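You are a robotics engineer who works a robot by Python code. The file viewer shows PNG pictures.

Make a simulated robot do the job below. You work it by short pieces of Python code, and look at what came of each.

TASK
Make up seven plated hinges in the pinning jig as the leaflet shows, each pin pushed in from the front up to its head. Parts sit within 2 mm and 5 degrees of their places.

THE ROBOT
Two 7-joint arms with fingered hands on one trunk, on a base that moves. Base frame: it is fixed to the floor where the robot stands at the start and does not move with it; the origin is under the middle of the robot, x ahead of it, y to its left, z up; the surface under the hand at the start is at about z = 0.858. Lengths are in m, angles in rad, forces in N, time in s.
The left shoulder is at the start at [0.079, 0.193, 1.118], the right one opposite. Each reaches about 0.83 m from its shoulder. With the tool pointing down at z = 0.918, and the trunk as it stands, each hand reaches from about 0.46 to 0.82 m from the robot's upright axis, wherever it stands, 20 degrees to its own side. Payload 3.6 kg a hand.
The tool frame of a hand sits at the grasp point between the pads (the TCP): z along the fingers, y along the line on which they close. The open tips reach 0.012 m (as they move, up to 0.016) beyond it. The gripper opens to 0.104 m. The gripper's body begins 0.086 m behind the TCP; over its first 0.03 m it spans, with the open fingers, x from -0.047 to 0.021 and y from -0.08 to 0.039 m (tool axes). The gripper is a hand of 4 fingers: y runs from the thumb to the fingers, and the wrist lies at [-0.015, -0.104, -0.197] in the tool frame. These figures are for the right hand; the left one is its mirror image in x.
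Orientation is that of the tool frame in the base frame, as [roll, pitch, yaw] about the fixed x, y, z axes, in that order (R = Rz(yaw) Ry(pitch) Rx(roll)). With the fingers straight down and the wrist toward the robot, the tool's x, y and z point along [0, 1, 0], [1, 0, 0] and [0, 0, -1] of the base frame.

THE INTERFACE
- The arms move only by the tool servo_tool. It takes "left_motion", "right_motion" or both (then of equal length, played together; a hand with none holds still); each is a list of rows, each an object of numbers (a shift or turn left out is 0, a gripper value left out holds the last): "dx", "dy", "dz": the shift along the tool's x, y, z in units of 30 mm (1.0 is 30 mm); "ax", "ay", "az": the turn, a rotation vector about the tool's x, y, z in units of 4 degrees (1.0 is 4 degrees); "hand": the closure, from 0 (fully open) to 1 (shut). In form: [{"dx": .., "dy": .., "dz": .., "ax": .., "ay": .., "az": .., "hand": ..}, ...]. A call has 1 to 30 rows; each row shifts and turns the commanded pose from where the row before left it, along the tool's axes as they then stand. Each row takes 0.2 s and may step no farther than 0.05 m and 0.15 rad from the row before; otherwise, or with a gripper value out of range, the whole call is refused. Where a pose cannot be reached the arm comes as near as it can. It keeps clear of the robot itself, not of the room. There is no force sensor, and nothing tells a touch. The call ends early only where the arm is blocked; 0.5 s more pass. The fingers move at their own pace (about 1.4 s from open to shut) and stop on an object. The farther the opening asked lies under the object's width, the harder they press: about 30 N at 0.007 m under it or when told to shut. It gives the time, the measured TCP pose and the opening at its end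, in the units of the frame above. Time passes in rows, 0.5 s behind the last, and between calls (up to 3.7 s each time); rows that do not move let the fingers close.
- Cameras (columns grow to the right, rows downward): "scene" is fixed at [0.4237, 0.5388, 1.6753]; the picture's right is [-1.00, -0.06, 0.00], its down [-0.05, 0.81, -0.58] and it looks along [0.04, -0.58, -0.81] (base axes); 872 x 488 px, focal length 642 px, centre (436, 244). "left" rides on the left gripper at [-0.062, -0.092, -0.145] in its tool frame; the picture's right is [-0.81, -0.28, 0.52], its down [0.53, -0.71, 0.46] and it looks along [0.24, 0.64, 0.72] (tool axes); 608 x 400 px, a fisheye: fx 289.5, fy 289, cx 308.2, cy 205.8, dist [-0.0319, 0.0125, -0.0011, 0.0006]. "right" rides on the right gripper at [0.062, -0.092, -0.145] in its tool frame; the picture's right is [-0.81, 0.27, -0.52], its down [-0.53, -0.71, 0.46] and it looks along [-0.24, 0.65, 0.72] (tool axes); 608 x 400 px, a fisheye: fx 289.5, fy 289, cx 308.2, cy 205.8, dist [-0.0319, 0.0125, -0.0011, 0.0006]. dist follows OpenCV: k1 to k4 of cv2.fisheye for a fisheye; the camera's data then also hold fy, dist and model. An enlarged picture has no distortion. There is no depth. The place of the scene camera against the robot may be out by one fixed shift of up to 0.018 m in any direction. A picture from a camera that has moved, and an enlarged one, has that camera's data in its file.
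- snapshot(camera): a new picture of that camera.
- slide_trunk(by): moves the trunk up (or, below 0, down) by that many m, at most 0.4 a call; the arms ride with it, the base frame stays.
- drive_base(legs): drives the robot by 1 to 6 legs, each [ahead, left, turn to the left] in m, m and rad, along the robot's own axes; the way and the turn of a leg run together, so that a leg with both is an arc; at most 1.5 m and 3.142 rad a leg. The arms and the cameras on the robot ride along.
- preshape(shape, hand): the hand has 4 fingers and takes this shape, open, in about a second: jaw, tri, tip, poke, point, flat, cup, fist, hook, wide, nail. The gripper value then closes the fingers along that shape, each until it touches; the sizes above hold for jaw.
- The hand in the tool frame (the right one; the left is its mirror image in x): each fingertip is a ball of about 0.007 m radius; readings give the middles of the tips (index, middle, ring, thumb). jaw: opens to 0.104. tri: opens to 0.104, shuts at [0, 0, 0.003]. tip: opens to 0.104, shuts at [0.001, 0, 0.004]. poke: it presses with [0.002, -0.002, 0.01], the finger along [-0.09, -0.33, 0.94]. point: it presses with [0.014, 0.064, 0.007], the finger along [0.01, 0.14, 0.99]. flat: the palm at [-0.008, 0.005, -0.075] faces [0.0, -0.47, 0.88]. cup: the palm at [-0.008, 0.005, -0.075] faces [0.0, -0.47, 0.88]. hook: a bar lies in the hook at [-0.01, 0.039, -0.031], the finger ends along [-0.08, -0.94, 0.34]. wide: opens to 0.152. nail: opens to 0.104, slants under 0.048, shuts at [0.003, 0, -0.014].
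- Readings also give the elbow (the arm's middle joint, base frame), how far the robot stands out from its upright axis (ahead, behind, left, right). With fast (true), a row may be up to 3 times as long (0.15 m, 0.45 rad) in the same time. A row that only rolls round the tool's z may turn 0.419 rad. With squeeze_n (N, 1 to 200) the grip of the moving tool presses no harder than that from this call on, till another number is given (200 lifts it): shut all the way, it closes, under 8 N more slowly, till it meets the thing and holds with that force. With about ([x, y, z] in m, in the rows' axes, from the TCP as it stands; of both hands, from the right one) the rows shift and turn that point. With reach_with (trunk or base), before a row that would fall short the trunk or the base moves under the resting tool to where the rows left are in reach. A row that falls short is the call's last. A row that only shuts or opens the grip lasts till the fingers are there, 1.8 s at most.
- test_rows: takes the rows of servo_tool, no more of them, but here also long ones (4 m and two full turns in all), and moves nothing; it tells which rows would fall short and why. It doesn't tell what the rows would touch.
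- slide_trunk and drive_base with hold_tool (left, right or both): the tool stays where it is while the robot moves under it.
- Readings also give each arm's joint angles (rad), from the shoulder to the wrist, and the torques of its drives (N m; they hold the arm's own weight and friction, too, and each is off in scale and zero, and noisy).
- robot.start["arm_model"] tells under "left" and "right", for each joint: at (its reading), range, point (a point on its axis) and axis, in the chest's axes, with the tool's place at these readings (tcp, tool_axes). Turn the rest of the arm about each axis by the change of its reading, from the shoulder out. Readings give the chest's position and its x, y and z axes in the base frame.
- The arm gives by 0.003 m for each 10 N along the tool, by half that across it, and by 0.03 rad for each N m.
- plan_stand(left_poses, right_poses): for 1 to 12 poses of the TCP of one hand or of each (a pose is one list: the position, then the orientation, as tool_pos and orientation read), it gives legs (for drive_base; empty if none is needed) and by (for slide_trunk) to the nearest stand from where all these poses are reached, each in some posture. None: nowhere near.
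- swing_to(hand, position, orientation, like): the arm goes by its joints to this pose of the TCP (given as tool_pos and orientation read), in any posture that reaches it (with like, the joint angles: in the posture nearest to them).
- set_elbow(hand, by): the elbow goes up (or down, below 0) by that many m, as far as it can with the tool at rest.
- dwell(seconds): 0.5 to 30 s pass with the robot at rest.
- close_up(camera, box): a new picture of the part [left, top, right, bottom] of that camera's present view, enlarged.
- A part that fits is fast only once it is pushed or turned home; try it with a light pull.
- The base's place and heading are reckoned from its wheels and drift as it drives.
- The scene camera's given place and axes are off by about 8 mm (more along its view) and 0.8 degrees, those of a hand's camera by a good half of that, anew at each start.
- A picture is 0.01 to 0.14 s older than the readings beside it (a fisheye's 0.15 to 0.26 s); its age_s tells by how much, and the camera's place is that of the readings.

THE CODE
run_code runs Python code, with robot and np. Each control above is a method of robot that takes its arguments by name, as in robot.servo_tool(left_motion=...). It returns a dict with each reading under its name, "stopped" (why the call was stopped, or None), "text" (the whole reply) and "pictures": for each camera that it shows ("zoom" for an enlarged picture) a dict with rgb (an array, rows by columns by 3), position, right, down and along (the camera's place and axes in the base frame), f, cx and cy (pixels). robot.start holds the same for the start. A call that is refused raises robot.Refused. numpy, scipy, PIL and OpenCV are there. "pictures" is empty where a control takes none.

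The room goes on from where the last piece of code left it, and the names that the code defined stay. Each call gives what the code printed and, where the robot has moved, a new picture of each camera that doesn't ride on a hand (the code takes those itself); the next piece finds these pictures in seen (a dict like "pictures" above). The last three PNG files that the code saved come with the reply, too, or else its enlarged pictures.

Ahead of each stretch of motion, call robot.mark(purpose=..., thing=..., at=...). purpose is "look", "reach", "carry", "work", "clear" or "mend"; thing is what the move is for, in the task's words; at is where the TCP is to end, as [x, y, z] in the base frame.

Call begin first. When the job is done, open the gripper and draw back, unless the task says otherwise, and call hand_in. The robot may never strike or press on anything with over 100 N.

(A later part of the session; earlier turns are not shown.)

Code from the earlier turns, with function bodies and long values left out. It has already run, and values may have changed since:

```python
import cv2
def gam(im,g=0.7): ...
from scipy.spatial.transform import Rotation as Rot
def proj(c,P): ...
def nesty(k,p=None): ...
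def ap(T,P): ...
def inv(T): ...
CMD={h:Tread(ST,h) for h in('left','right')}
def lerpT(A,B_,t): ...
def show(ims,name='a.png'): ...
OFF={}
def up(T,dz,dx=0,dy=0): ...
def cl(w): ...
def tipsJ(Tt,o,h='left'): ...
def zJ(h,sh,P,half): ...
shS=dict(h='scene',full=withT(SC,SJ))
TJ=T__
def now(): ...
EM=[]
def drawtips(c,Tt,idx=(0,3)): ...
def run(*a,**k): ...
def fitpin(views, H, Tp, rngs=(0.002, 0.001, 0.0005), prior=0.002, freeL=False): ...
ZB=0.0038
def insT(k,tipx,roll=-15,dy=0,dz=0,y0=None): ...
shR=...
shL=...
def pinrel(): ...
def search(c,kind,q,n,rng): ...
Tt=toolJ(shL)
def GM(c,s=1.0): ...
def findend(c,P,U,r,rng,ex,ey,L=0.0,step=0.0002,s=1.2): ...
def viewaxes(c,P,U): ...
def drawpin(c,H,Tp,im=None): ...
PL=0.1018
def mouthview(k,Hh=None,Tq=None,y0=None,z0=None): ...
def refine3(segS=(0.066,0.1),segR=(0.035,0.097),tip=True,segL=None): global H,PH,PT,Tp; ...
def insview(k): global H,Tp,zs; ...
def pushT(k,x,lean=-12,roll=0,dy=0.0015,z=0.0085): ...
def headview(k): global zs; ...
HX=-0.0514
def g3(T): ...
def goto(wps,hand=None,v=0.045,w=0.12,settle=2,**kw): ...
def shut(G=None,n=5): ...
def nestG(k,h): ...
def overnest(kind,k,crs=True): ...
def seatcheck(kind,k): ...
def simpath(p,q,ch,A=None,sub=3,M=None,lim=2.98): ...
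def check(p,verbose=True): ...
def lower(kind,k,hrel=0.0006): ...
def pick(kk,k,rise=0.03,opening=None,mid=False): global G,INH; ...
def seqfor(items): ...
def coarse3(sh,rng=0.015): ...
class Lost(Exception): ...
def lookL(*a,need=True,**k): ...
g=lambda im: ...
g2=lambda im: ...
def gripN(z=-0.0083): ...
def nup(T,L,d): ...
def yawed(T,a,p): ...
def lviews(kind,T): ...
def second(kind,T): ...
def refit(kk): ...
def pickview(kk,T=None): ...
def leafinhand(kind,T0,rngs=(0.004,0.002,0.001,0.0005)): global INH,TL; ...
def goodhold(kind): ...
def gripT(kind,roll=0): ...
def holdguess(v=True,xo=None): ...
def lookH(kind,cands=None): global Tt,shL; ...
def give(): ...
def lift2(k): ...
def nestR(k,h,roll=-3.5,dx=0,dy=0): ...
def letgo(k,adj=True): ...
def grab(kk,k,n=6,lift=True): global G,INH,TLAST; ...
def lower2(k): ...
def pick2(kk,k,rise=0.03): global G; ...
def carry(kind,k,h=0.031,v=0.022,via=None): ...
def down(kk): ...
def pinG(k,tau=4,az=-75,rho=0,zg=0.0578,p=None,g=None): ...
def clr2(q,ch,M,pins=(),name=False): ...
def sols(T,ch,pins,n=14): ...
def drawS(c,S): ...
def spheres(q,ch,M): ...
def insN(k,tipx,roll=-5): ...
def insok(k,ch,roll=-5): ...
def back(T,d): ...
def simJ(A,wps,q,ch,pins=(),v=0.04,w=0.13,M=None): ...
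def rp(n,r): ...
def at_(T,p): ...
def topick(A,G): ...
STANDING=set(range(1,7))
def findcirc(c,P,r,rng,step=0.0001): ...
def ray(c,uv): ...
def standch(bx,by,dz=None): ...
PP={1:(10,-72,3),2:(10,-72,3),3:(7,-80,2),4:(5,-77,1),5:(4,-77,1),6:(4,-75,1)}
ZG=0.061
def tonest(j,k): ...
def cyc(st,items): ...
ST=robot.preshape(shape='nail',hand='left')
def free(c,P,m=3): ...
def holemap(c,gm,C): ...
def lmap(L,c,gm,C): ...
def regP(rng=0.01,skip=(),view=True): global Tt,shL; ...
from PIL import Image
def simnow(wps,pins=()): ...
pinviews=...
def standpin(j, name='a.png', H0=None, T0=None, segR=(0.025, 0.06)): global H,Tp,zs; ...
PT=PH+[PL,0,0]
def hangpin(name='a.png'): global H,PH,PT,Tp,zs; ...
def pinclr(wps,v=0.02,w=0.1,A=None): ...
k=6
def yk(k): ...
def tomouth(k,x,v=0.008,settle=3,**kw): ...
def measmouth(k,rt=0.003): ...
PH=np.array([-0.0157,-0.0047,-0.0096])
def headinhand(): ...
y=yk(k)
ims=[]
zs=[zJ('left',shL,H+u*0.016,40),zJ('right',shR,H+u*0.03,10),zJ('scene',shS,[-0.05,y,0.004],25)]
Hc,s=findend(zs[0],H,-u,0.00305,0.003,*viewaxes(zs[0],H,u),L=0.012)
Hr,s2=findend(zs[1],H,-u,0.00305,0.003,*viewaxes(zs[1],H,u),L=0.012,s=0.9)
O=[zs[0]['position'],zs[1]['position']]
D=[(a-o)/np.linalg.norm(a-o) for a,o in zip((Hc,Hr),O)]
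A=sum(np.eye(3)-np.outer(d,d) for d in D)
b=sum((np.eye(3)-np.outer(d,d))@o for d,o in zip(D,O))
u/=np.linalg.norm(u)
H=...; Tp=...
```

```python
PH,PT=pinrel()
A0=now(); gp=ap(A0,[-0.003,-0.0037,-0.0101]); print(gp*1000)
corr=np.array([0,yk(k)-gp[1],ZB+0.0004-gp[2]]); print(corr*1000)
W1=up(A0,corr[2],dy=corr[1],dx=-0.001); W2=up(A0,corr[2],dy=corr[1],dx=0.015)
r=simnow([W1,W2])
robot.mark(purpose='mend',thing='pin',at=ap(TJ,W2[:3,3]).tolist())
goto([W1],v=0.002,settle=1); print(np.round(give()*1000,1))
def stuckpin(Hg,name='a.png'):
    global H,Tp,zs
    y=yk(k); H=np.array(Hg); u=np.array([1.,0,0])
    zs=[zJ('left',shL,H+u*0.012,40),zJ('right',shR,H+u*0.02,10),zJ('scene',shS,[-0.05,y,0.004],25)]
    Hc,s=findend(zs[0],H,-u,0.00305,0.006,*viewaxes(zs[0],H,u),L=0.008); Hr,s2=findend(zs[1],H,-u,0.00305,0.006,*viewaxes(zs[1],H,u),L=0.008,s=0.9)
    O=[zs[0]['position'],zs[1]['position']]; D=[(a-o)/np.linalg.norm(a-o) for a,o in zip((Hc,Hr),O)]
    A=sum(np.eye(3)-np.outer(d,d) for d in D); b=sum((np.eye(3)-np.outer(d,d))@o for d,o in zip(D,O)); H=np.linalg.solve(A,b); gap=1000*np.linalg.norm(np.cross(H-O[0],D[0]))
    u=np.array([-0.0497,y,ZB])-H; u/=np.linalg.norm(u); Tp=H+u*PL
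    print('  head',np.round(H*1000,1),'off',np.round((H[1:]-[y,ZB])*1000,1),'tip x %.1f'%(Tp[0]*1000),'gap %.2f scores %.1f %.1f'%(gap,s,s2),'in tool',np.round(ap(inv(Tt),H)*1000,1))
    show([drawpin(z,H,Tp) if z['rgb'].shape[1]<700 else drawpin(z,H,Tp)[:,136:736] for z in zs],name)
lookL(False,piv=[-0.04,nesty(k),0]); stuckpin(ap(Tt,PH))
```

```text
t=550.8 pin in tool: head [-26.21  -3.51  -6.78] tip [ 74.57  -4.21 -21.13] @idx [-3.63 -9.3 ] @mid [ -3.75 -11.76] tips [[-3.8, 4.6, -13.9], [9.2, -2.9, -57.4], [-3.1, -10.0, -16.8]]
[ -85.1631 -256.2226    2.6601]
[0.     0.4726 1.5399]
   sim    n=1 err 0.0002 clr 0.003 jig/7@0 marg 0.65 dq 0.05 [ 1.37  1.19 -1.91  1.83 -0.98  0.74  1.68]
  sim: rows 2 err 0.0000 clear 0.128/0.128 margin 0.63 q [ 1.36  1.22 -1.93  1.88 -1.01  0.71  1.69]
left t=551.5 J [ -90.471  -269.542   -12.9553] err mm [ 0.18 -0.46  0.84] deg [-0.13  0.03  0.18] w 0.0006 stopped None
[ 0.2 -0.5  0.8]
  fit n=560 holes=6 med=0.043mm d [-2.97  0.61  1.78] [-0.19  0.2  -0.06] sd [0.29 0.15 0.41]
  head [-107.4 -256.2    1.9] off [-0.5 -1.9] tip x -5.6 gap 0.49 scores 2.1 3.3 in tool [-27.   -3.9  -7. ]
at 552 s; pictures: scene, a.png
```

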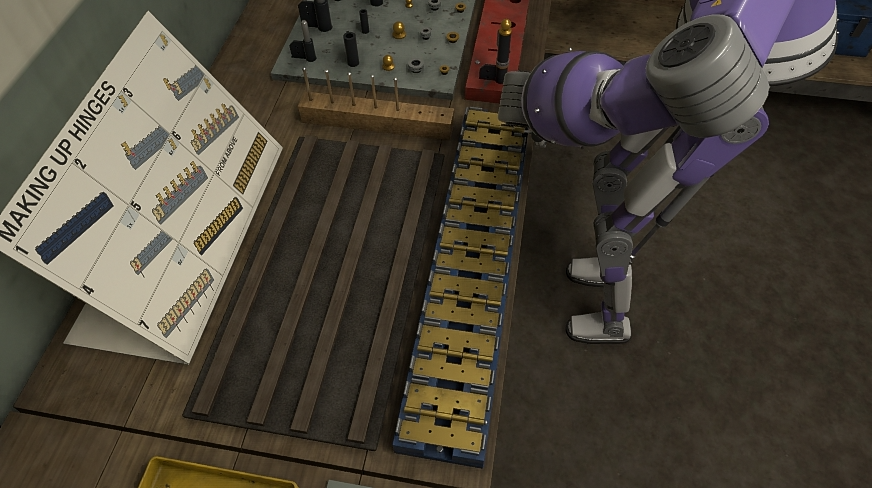

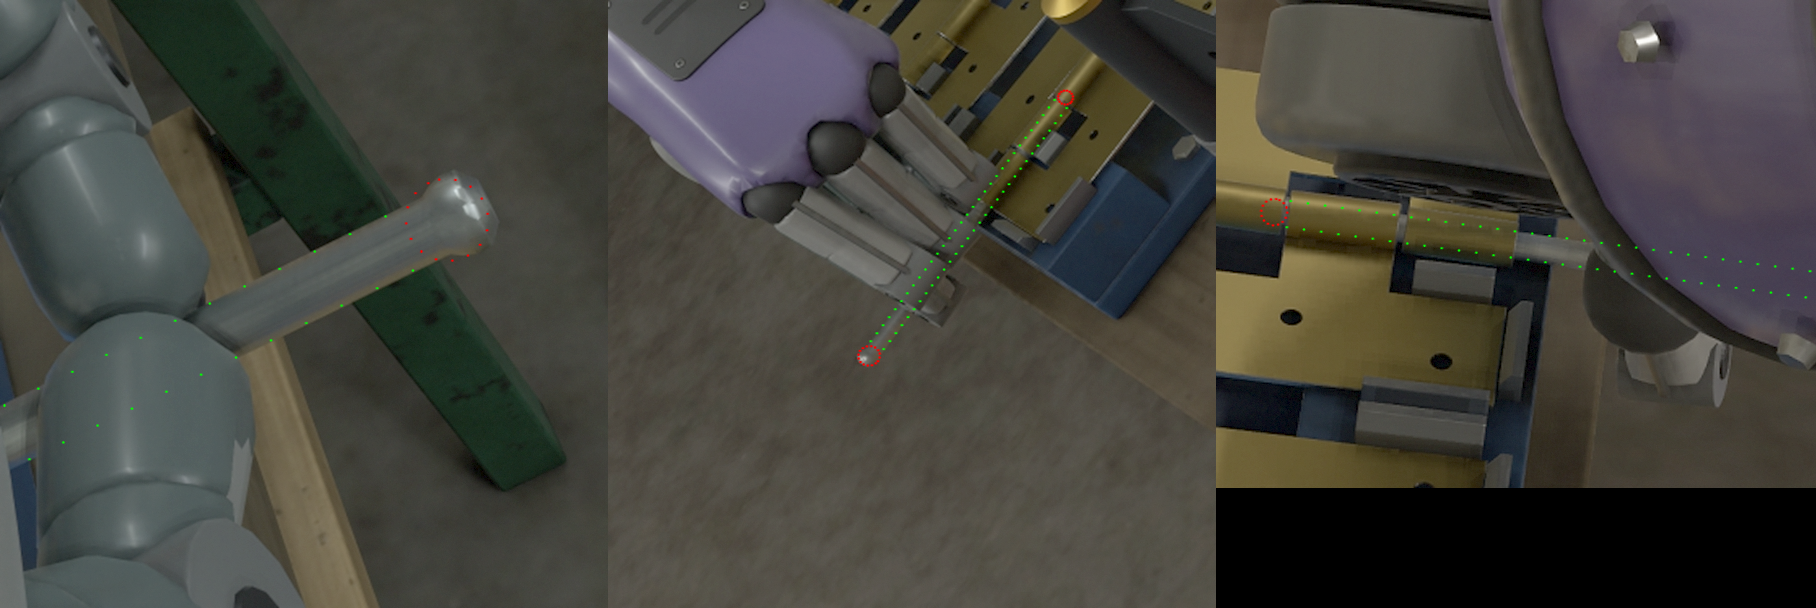

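```python
A0=now(); gp=ap(A0,[-0.003,-0.0037,-0.0101]); print(gp*1000)
corr=np.array([0,yk(k)-gp[1],ZB+0.0004-gp[2]]); print(corr*1000)
W1=up(A0,corr[2],dy=corr[1],dx=0.002); W2=up(A0,corr[2],dy=corr[1],dx=0.010)
goto([(W1,0.002),(W2,0.003)],settle=2); print(np.round(give()*1000,1))
lookL(False,piv=[-0.04,nesty(k),0]); print(ap(Tt,[-0.003,-0.0037,-0.0101])*1000); stuckpin(H+[0.005,0,0.001])
```

```text
[ -83.1983 -256.417     2.2662]
[0.     0.667  1.9338]
  sim: rows 6 err 0.0000 clear 0.128/0.128 margin 0.63 q [ 1.37  1.2  -1.92  1.85 -0.99  0.73  1.68]
left t=553.3 J [ -81.8242 -267.7069  -10.6673] err mm [-1.03  0.85  1.22] deg [-0.13  0.08  0.12] w 0.0 stopped None
[-1.   0.9  1.2]
  fit n=588 holes=6 med=0.041mm d [ 1.45 -1.26 -0.06] [ 0.32 -0.26 -0.01] sd [0.24 0.14 0.38]
[ -74.6333 -254.4706    4.4112]
  head [ -98.7 -254.1    3.5] off [ 1.6 -0.3] tip x 3.1 gap 0.04 scores 2.1 3.1 in tool [-26.8  -4.2  -6.3]
at 553 s; pictures: scene, a.png
```

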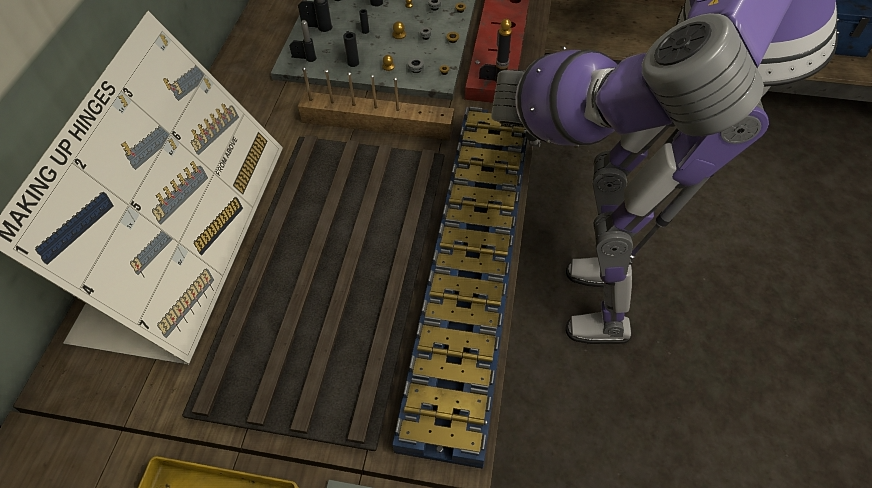

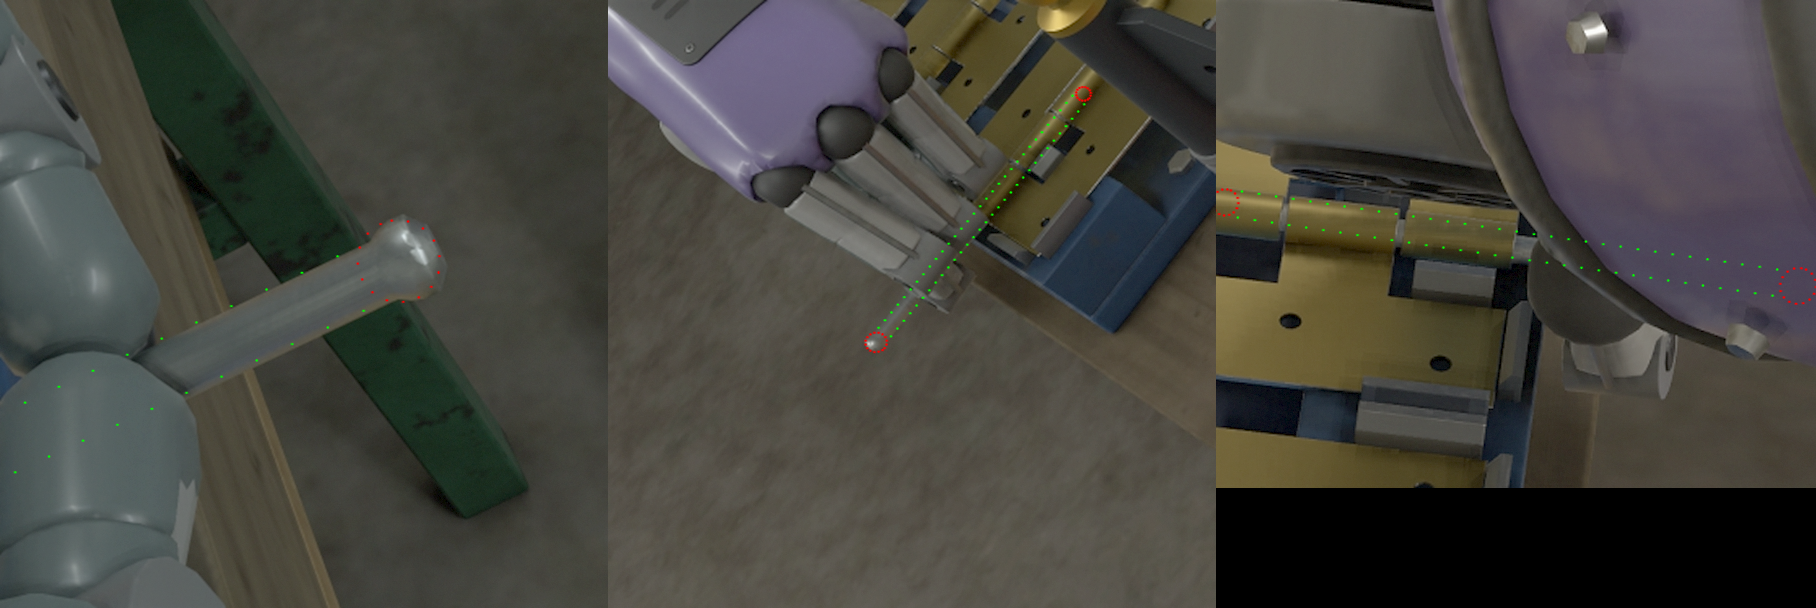

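```python
A0=now(); gp=ap(A0,[-0.003,-0.0037,-0.0101]); print(gp*1000)
W2=up(A0,0.0,dy=-0.0011,dx=0.009)
robot.mark(purpose='work',thing='pin',at=ap(TJ,W2[:3,3]).tolist())
goto([(W2,0.003)],settle=2); print(np.round(give()*1000,1))
lookL(False,piv=[-0.04,nesty(k),0]); print(ap(Tt,[-0.003,-0.0037,-0.0101])*1000); stuckpin(H+[0.007,-0.001,0.0])
```

```text
[ -74.6333 -254.4706    4.4112]
  sim: rows 5 err 0.0000 clear 0.129/0.129 margin 0.65 q [ 1.37  1.18 -1.9   1.82 -0.98  0.74  1.68]
left t=555.2 J [ -71.2394 -269.4641   -9.8895] err mm [0.46 0.01 2.  ] deg [-0.01  0.07  0.16] w 0.0 stopped None
[0.5 0.  2. ]
  fit n=570 holes=5 med=0.042mm d [-1.    0.37 -0.16] [-0.16  0.17 -0.07] sd [0.24 0.15 0.41]
[ -64.6455 -255.9859    4.4956]
  head [ -88.4 -255.7    3.7] off [ 0.  -0.1] tip x 13.4 gap 0.61 scores 2.1 2.9 in tool [-26.5  -4.1  -6.6]
at 555 s; pictures: scene, a.png
```

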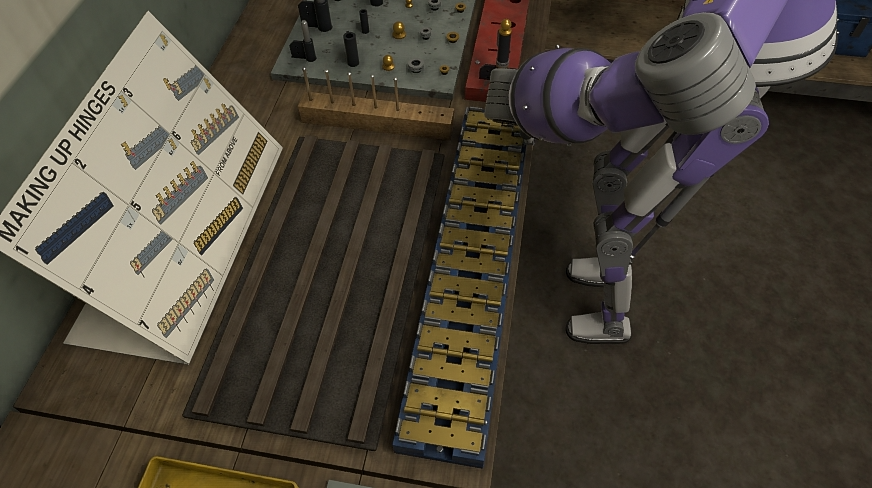

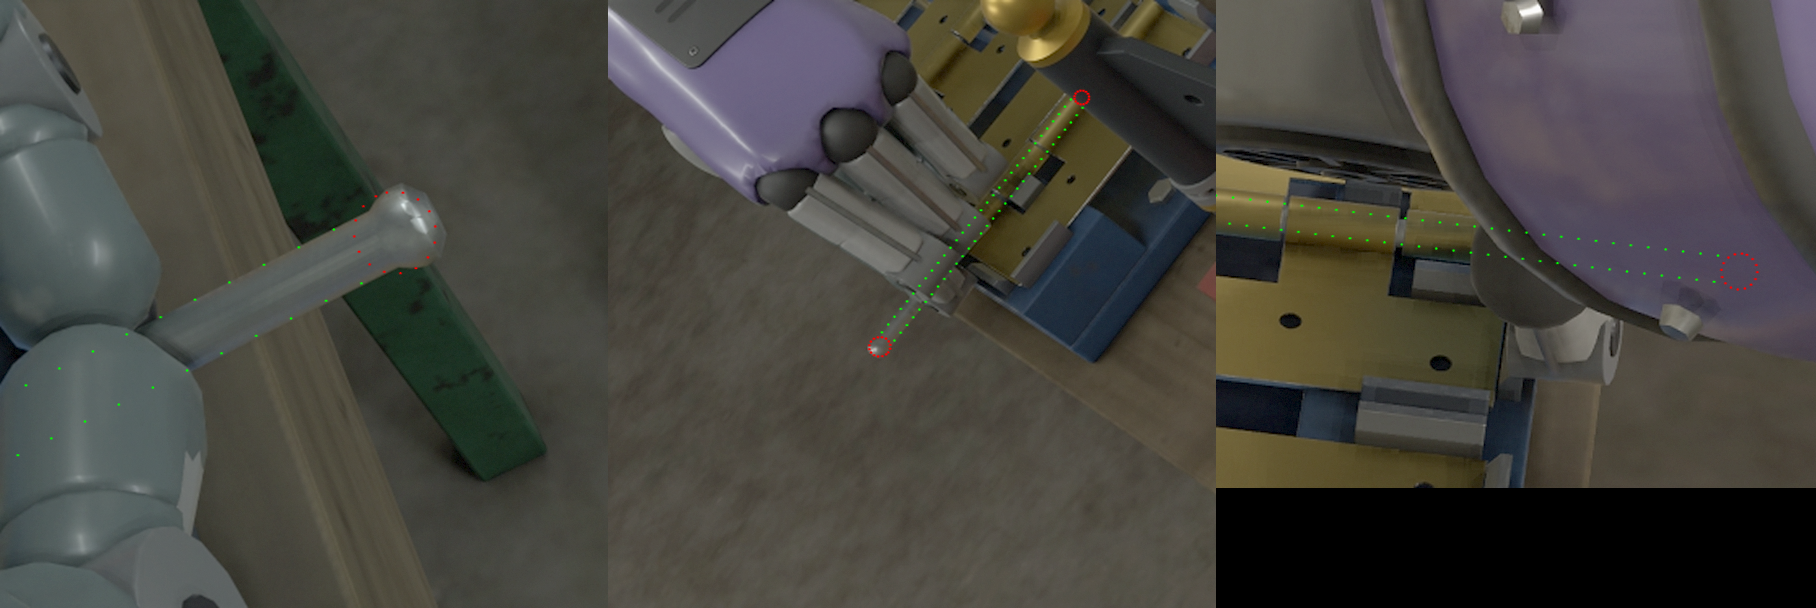

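```python
IDX=np.array([-0.0028,0.0149,-0.0144])
def release_and_set(k,xh,z=0.0055):
    A0=now(); robot.mark(purpose='reach',thing='pin head',at=ap(TJ,pushT(k,xh-0.016,z=z)[:3,3]).tolist())
    run(pl=[CMD['left']]*2,hl=[cl(0.016),None])
    gy=ap(A0,[-0.003,-0.0004,-0.011])[1]; gx=ap(A0,[-0.003,-0.0004,-0.011])[0]
    W1=up(A0,0.001,dy=(yk(k)-gy),dx=-0.004); W2=up(A0,0.001,dy=(yk(k)-gy),dx=xh-0.017-gx); W3=pushT(k,xh-0.018,z=z)
    wps=[(W1,0.005),(W2,0.015),(W3,0.012)]; r=simnow(wps)
    goto(wps,w=0.1); print('  give',np.round(give()*1000,1),ST['left_grip_width'],ST['left_fingertips'])
def pushview(k,xh,name='a.png'):
    global H,Tp,zs
    y=yk(k); H=np.array([xh,y,ZB]); u=np.array([1.,0,0])
    zs=[zJ('left',shL,H+u*0.002,45),zJ('right',shR,H+u*0.005,11),zJ('scene',shS,H+u*0.01,30)]
    Hr,s2=findend(zs[1],H,-u,0.00305,0.005,np.array([1.,0,0]),np.array([0,0,0.3]),step=0.0002,s=0.8); Hc,s1=findend(zs[0],H,-u,0.00305,0.005,np.array([1.,0,0]),np.array([0,0,0.3]),step=0.0002)
    print('  head right',np.round(Hr*1000,1),round(float(s2),1),'left',np.round(Hc*1000,1),round(float(s1),1),'index',np.round(tipsJ(Tt,ST)[0]*1000,1),'axis y %.1f'%(y*1000))
    ims=[drawpin(z,H,H+u*PL,drawtips(z,Tt,(0,))) for z in zs]; show([ims[0],ims[1],ims[2][:,136:736]],name)
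release_and_set(k,-0.0884)
lookL(True,piv=[-0.04,nesty(k),0],rng=0.008); pushview(k,-0.0884)
```

```text
left t=556.7 J [ -71.2639 -269.2648  -10.2891] err mm [0.46 0.21 1.6 ] deg [-0.18  0.15  0.13] w 0.0184 stopped None
   sim    n=8 err 0.0002 clr -0.001 jig/7@0 marg 0.38 dq 0.13 [ 1.33  1.43 -2.01  2.13 -1.42  0.39  1.75]
  sim: rows 9 err 0.0001 clear 0.130/0.130 margin 0.38 q [ 1.33  1.43 -2.01  2.13 -1.42  0.39  1.75]
left t=559.0 J [-108.5657 -250.4553  -13.0878] err mm [ 0.7  -2.25  1.13] deg [-0.01 -0.16 -0.09] w 0.0166 stopped None
  give [ 0.7 -2.2  1.1] 0.0166 [[-0.0021, 0.015, -0.0138], [0.0089, -0.0037, -0.0486], [0.0247, -0.0069, -0.0551], [-0.0017, -0.0151, -0.0151]]
  coarse [ 4. -1. -5.]
  fit n=533 holes=7 med=0.052mm d [-4.44  3.07  5.32] [-0.31 -0.14  0.26] sd [0.36 0.12 0.28]
  head right [ -87.6 -255.7    3.9] 2.0 left [ -85.8 -255.7    5.2] 1.3 index [-105.1 -256.1    4.9] axis y -255.7
at 559 s; pictures: scene, a.png
```

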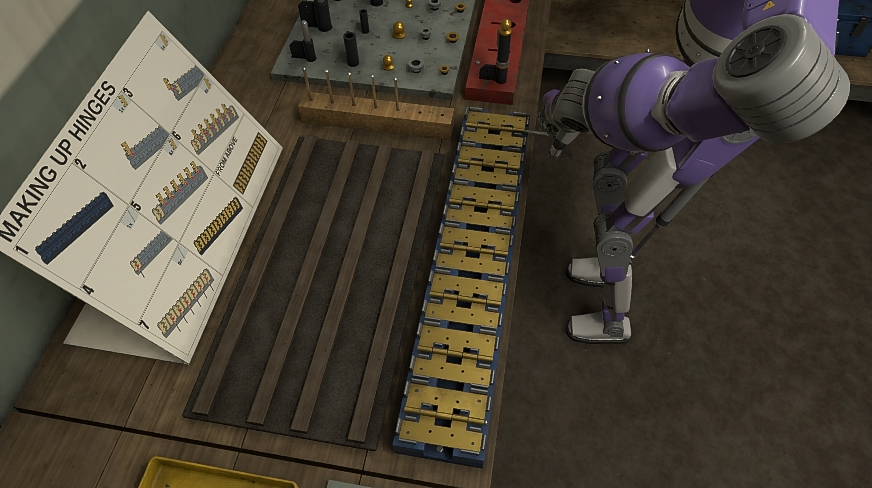

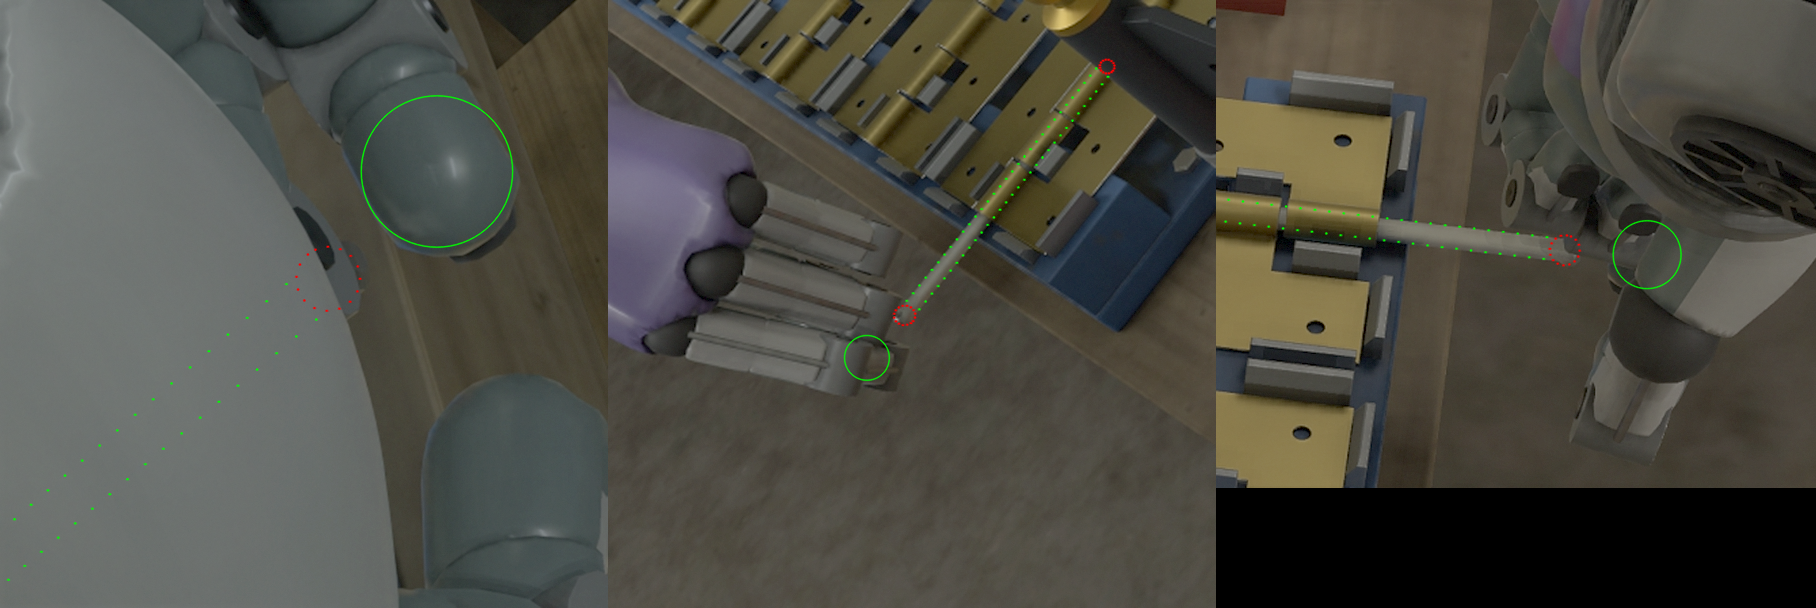

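```python
robot.mark(purpose='work',thing='pin',at=ap(TJ,pushT(k,-0.0587)[:3,3]).tolist())
wps=[(pushT(k,-0.097,z=0.0052),0.005),(pushT(k,-0.080,z=0.0058),0.005),(pushT(k,-0.072,z=0.0078),0.004)]
r=simnow(wps); goto(wps); print('  give',np.round(give()*1000,1),ST['left_fingertips'][0])
o=OFF['left'].copy(); lookL(False,piv=[-0.04,nesty(k),0]); pushview(k,-0.063)
```

```text
sim    n=9 err 0.0000 clr 0.008 jig/6@8 marg 0.39 dq 0.02 [ 1.34  1.37 -1.94  2.05 -1.32  0.43  1.71]
  sim: rows 9 err 0.0000 clear 0.144/0.144 margin 0.39 q [ 1.34  1.37 -1.94  2.05 -1.32  0.43  1.71]
left t=561.3 J [ -75.5489 -246.9145  -10.7403] err mm [ 0.01 -0.51  1.06] deg [ 0.04  0.03 -0.01] w 0.0166 stopped None
  give [ 0.  -0.5  1.1] [-0.0021, 0.015, -0.0138]
  fit n=353 holes=5 med=0.039mm d [-0.22 -0.89  0.33] [ 0.01  0.23 -0.17] sd [0.4  0.11 0.42]
  head right [ -58.  -255.7    4.5] 1.4 left [ -58.  -255.7    5.1] 1.5 index [ -71.  -253.5    6.9] axis y -255.7
at 561 s; pictures: scene, a.png
```

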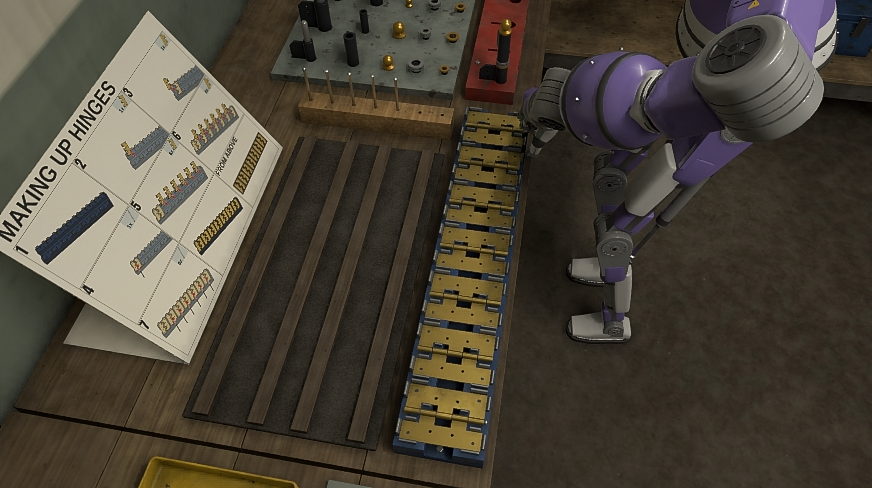

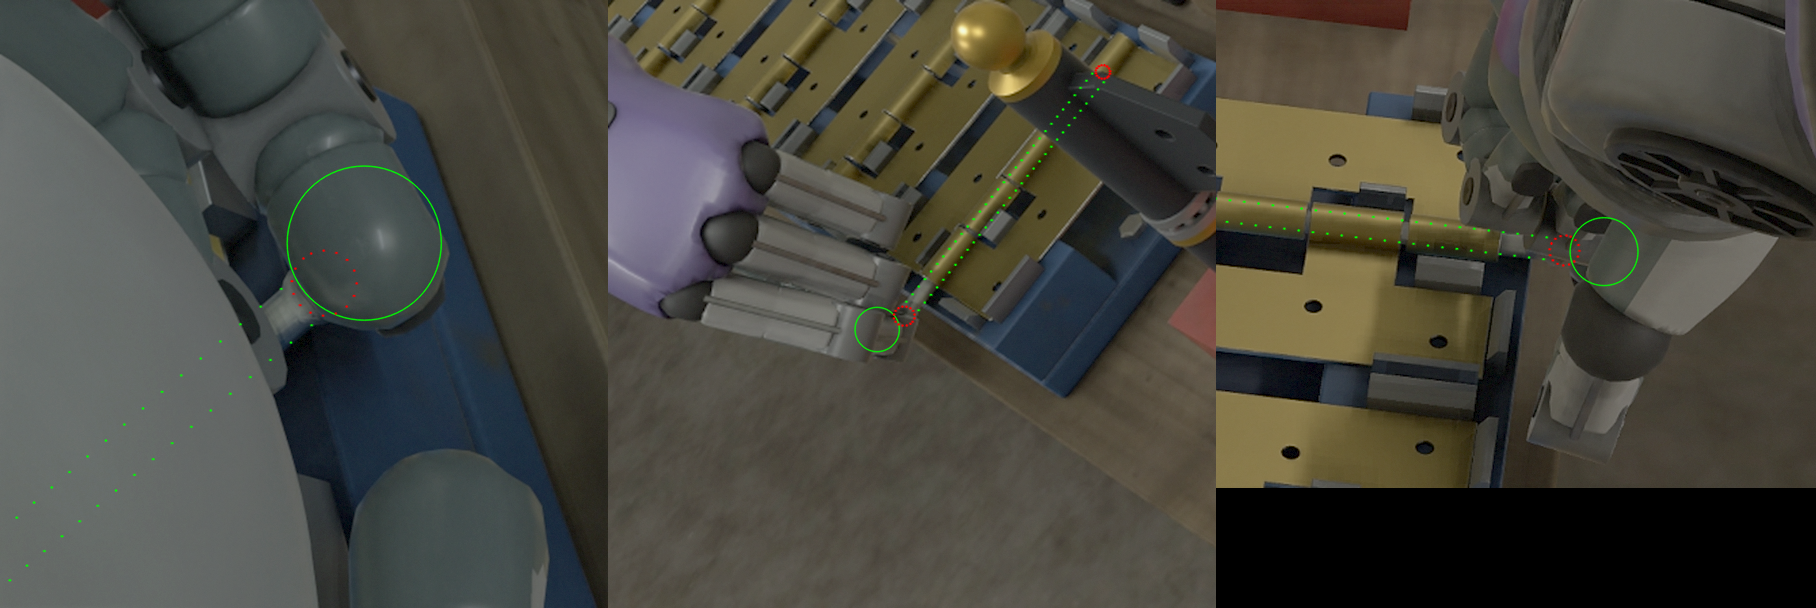

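```python
wps=[(pushT(k,-0.066,z=0.0085),0.004),(pushT(k,-0.057,z=0.0085),0.003)]
r=simnow(wps); goto(wps,settle=3); print('  give',np.round(give()*1000,1),ST['left_fingertips'][0])
o=OFF['left'].copy(); lookL(False,piv=[-0.04,nesty(k),0],need=False); OFF['left']=o; pushview(k,HX)
```

```text
sim    n=7 err 0.0000 clr -0.006 jig/6@6 marg 0.47 dq 0.01 [ 1.34  1.33 -1.91  2.01 -1.29  0.46  1.69]
  sim: rows 7 err 0.0000 clear 0.142/0.142 margin 0.47 q [ 1.34  1.33 -1.91  2.01 -1.29  0.46  1.69]
left t=563.5 J [ -64.7671 -248.6463  -10.8628] err mm [-4.1  -0.97 -0.15] deg [ 0.07 -0.15 -0.06] w 0.0158 stopped None
  give [-4.1 -1.  -0.2] [-0.0021, 0.015, -0.0138]
  fit n=202 holes=0 med=0.037mm d [-3.41  1.07  1.52] [0.07 0.01 0.03] sd [0.47 0.12 0.72]
  head right [ -50.6 -255.7    3.3] 1.7 left [ -54.2 -255.7    2.3] 1.1 index [ -52.8 -255.4    6.5] axis y -255.7
at 564 s; pictures: scene, a.png
```

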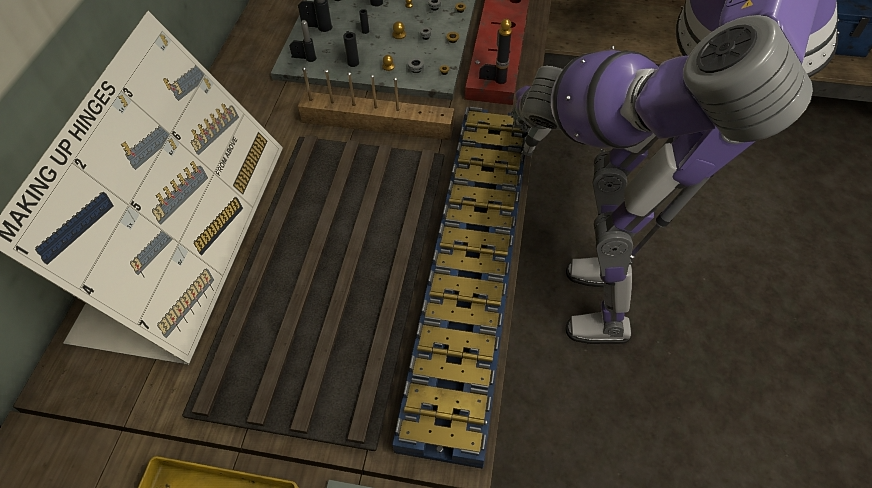

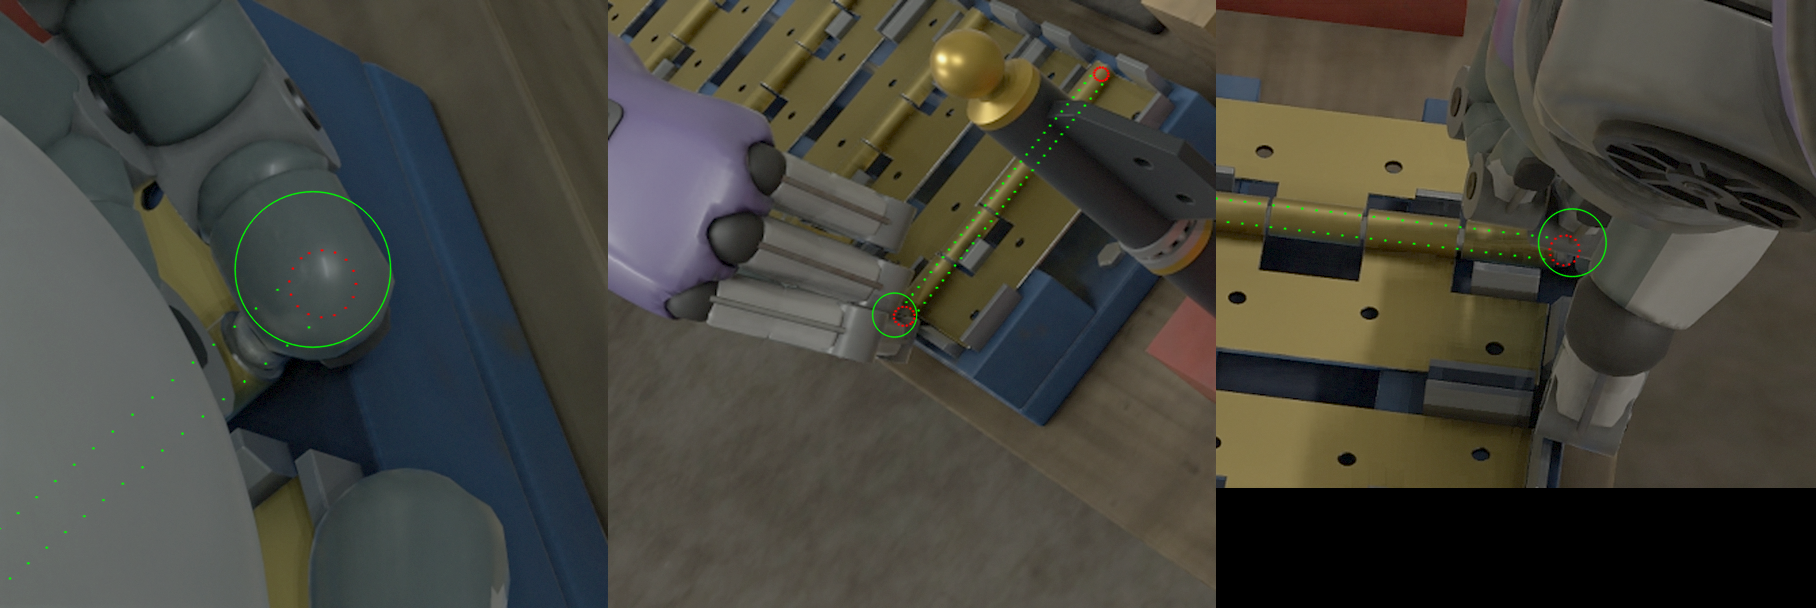

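```python
EM.pop()  # the last, pressed registration was wrong
for i,(s,T,C) in list(enumerate(EM))[-14:]: print(i,s,np.round(T[:3,3]*1000),np.round((inv(TJ)@C)[:3,3]*1000-T[:3,3]*1000,1),np.round(np.degrees(Rot.from_matrix((inv(TJ)@C)[:3,:3]@T[:3,:3].T).as_rotvec()),2))
j=2; G=pinG(j,*PP[j],ZG); A=now()
w=topick(up(A,0,dx=-0.015),G); wps=[(up(A,0.004,dx=-0.015),0.01)]+w[:2]+[up(back(G,0.04),0.035),up(back(G,0.028),0.008)]
r=simnow(wps,pins=STANDING); print([(round(c[0],3),c[1]) for c in r['C']])
```

```text
201 6 [ 122. -247.   93.] [ -6.8 -11.9  -5. ] [0.1  0.44 0.05]
202 6 [ 131. -265.   60.] [ -6.2 -12.5  -6.5] [0.55 0.76 0.07]
203 6 [ 136. -280.   55.] [ -6.3 -11.6  -6. ] [0.26 0.96 0.05]
204 6 [ 136. -281.   55.] [ -6.8 -11.   -5.9] [0.37 0.98 0.06]
205 6 [-151. -262.    6.] [-9.6 -9.6 -4.3] [0.27 0.71 0.15]
206 6 [-139. -263.   -7.] [-11.   -8.8  -4.7] [ 0.28  0.42 -0.03]
207 6 [-125. -261.   -5.] [-10.9  -8.9  -6.9] [0.22 0.64 0.11]
208 6 [ -96. -262.   -6.] [-7.4 -8.2 -8.2] [0.33 0.06 0.36]
209 6 [ -83. -261.   -7.] [-6.3 -8.8 -8. ] [0.22 0.01 0.14]
210 6 [ -81. -261.   -8.] [-9.3 -8.2 -6. ] [0.03 0.21 0.07]
211 6 [ -73. -259.   -6.] [-7.8 -9.4 -6.3] [ 0.34 -0.05  0.06]
212 6 [ -63. -261.   -6.] [-8.9 -9.  -6.4] [ 0.18  0.11 -0.01]
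213 6 [-100. -241.   -8.] [-9.3 -7.2 -6.1] [-0.13 -0.02  0.25]
214 6 [ -66. -239.   -6.] [-9.5 -7.9 -5.7] [-0.12  0.21  0.09]
   sim    n=23 err 0.0001 clr -0.003 jig/6@0 marg 0.36 dq 0.18 [ 0.92  0.98 -1.48  1.32  0.84  0.61  1.72]
[(np.float64(-0.003), 'jig/6'), (np.float64(0.006), 'jig/6'), (np.float64(0.027), 'jig/6'), (np.float64(0.054), 'jig/6'), (np.float64(0.066), 'jig/7'), (np.float64(0.073), 'jig/7'), (np.float64(0.08), 'jig/7'), (np.float64(0.088), 'jig/7'), (np.float64(0.095), 'jig/7'), (np.float64(0.103), 'jig/7'), (np.float64(0.111), 'jig/7'), (np.float64(0.118), 'stops/7'), (np.float64(0.123), 'stops/7'), (np.float64(0.12), 'pin2/6'), (np.float64(0.108), 'pin2/6'), (np.float64(0.096), 'pin2/6'), (np.float64(0.085), 'pin2/6'), (np.float64(0.074), 'pin2/6'), (np.float64(0.065), 'pin2/6'), (np.float64(0.058), 'pin2/6'), (np.float64(0.05), 'pin2/6'), (np.float64(0.037), 'stops/34'), (np.float64(0.026), 'stops/34')]
at 564 s; pictures: none, as the robot has not moved
```

```python
def useoff(i):
    s,T,C=EM[i]; o=OFF['left'].copy(); OFF['left']=C@inv(T); return inv(OFF['left'])@o
OFFP=204; OFFI=206
def gopick(j):
    G=pinG(j,*PP[j],ZG); A=now(); X=useoff(OFFP); P=back(G,0.035); A1=X@up(A,0.004,dx=-0.014); A2=X@up(A,0.05,dx=-0.016)
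    Mid=lerpT(A2,P,0.55); Mid[:3,3]=[0.5*A2[0,3]+0.5*P[0,3]+0.02,0.5*A2[1,3]+0.5*max(P[1,3],-0.2),0.125]
    wps=[(A1,0.012),A2,Mid,up(back(G,0.04),0.03),(up(back(G,0.024),0.005),0.02)]
    r=simnow(wps,pins=STANDING); c=min(r['C'][2:]); print('  least clearance',c)
    if c[0]<0.012 or r['err']>0.001: print('NOT MOVED'); OFF['left']=OFF['left']@X; return None
    robot.mark(purpose='reach',thing='pin',at=ap(TJ,G[:3,3]).tolist())
    goto(wps,v=0.04,w=0.13,settle=3); print('  give',np.round(give()*1000,1),ST['left_joint angles']); return G
def seated(k,name='c.png'):
    y=yk(k); H_=np.array([HX,y,ZB]); z1=zJ('scene',shS,[0,y,0.004],41); z2=zJ('right',shR,[-0.045,y,0.004],9)
    Hc,s=findend(z2,H_,np.array([-1.,0,0]),0.00305,0.004,np.array([1.,0,0]),np.array([0,0,0.25]),step=0.0002,s=0.8); Hs,s1=findend(z1,H_,np.array([-1.,0,0]),0.00305,0.004,np.array([1.,0,0]),np.array([0,0.25,0]),step=0.0002,s=0.8)
    print('  head x: right %.1f (%.1f) scene %.1f (%.1f)'%(Hc[0]*1000,s,Hs[0]*1000,s1)); show([gam(z1['rgb'],0.7),gam(z2['rgb'],0.7)],name)
G=gopick(2)
regP(0.007); pinviews(2); seated(6)
```

```text
sim    n=23 err 0.0001 clr -0.002 jig/6@0 marg 0.38 dq 0.20 [ 0.9   0.96 -1.44  1.32  0.82  0.57  1.73]
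  least clearance (np.float64(0.022199882871387126), 'stops/34')
  sim: rows 23 err 0.0002 clear 0.028/0.028 margin 0.38 q [ 0.9   0.96 -1.44  1.32  0.81  0.57  1.73]
left t=568.8 J [ 160.3862 -270.1092   60.7957] err mm [-0.95 -2.31  1.83] deg [ 0.23 -0.15  0.02] w 0.0164 stopped None
  give [-1.  -2.3  1.8] [0.904, 0.963, -1.431, 1.318, 0.808, 0.565, 1.737]
  coarse [0.5 1.  1. ] score 5.95 of 6
  regP [('hole', 1, 3.4), ('head', 2, 2.1), ('head', 3, 2.9), ('head', 4, 2.9), ('head', 5, 2.2), ('head', 6, 2.3)] res mm [0.02 0.11 0.06 0.2  0.32 0.35] moved [-0.7 -1.4 -0.8] [-0.18 -0.12 -0.25] sd tool [0.18 0.12 0.23]
  pin in tool [ 1.3  0.5 12.3] want [ -3.   -0.3 -11.3] tips [[-2.9, 15.2, -13.8], [-2.2, -15.5, -15.1]]
  head x: right -51.0 (4.4) scene -50.8 (1.3)
at 569 s; pictures: scene, a.png, b.png, c.png
```

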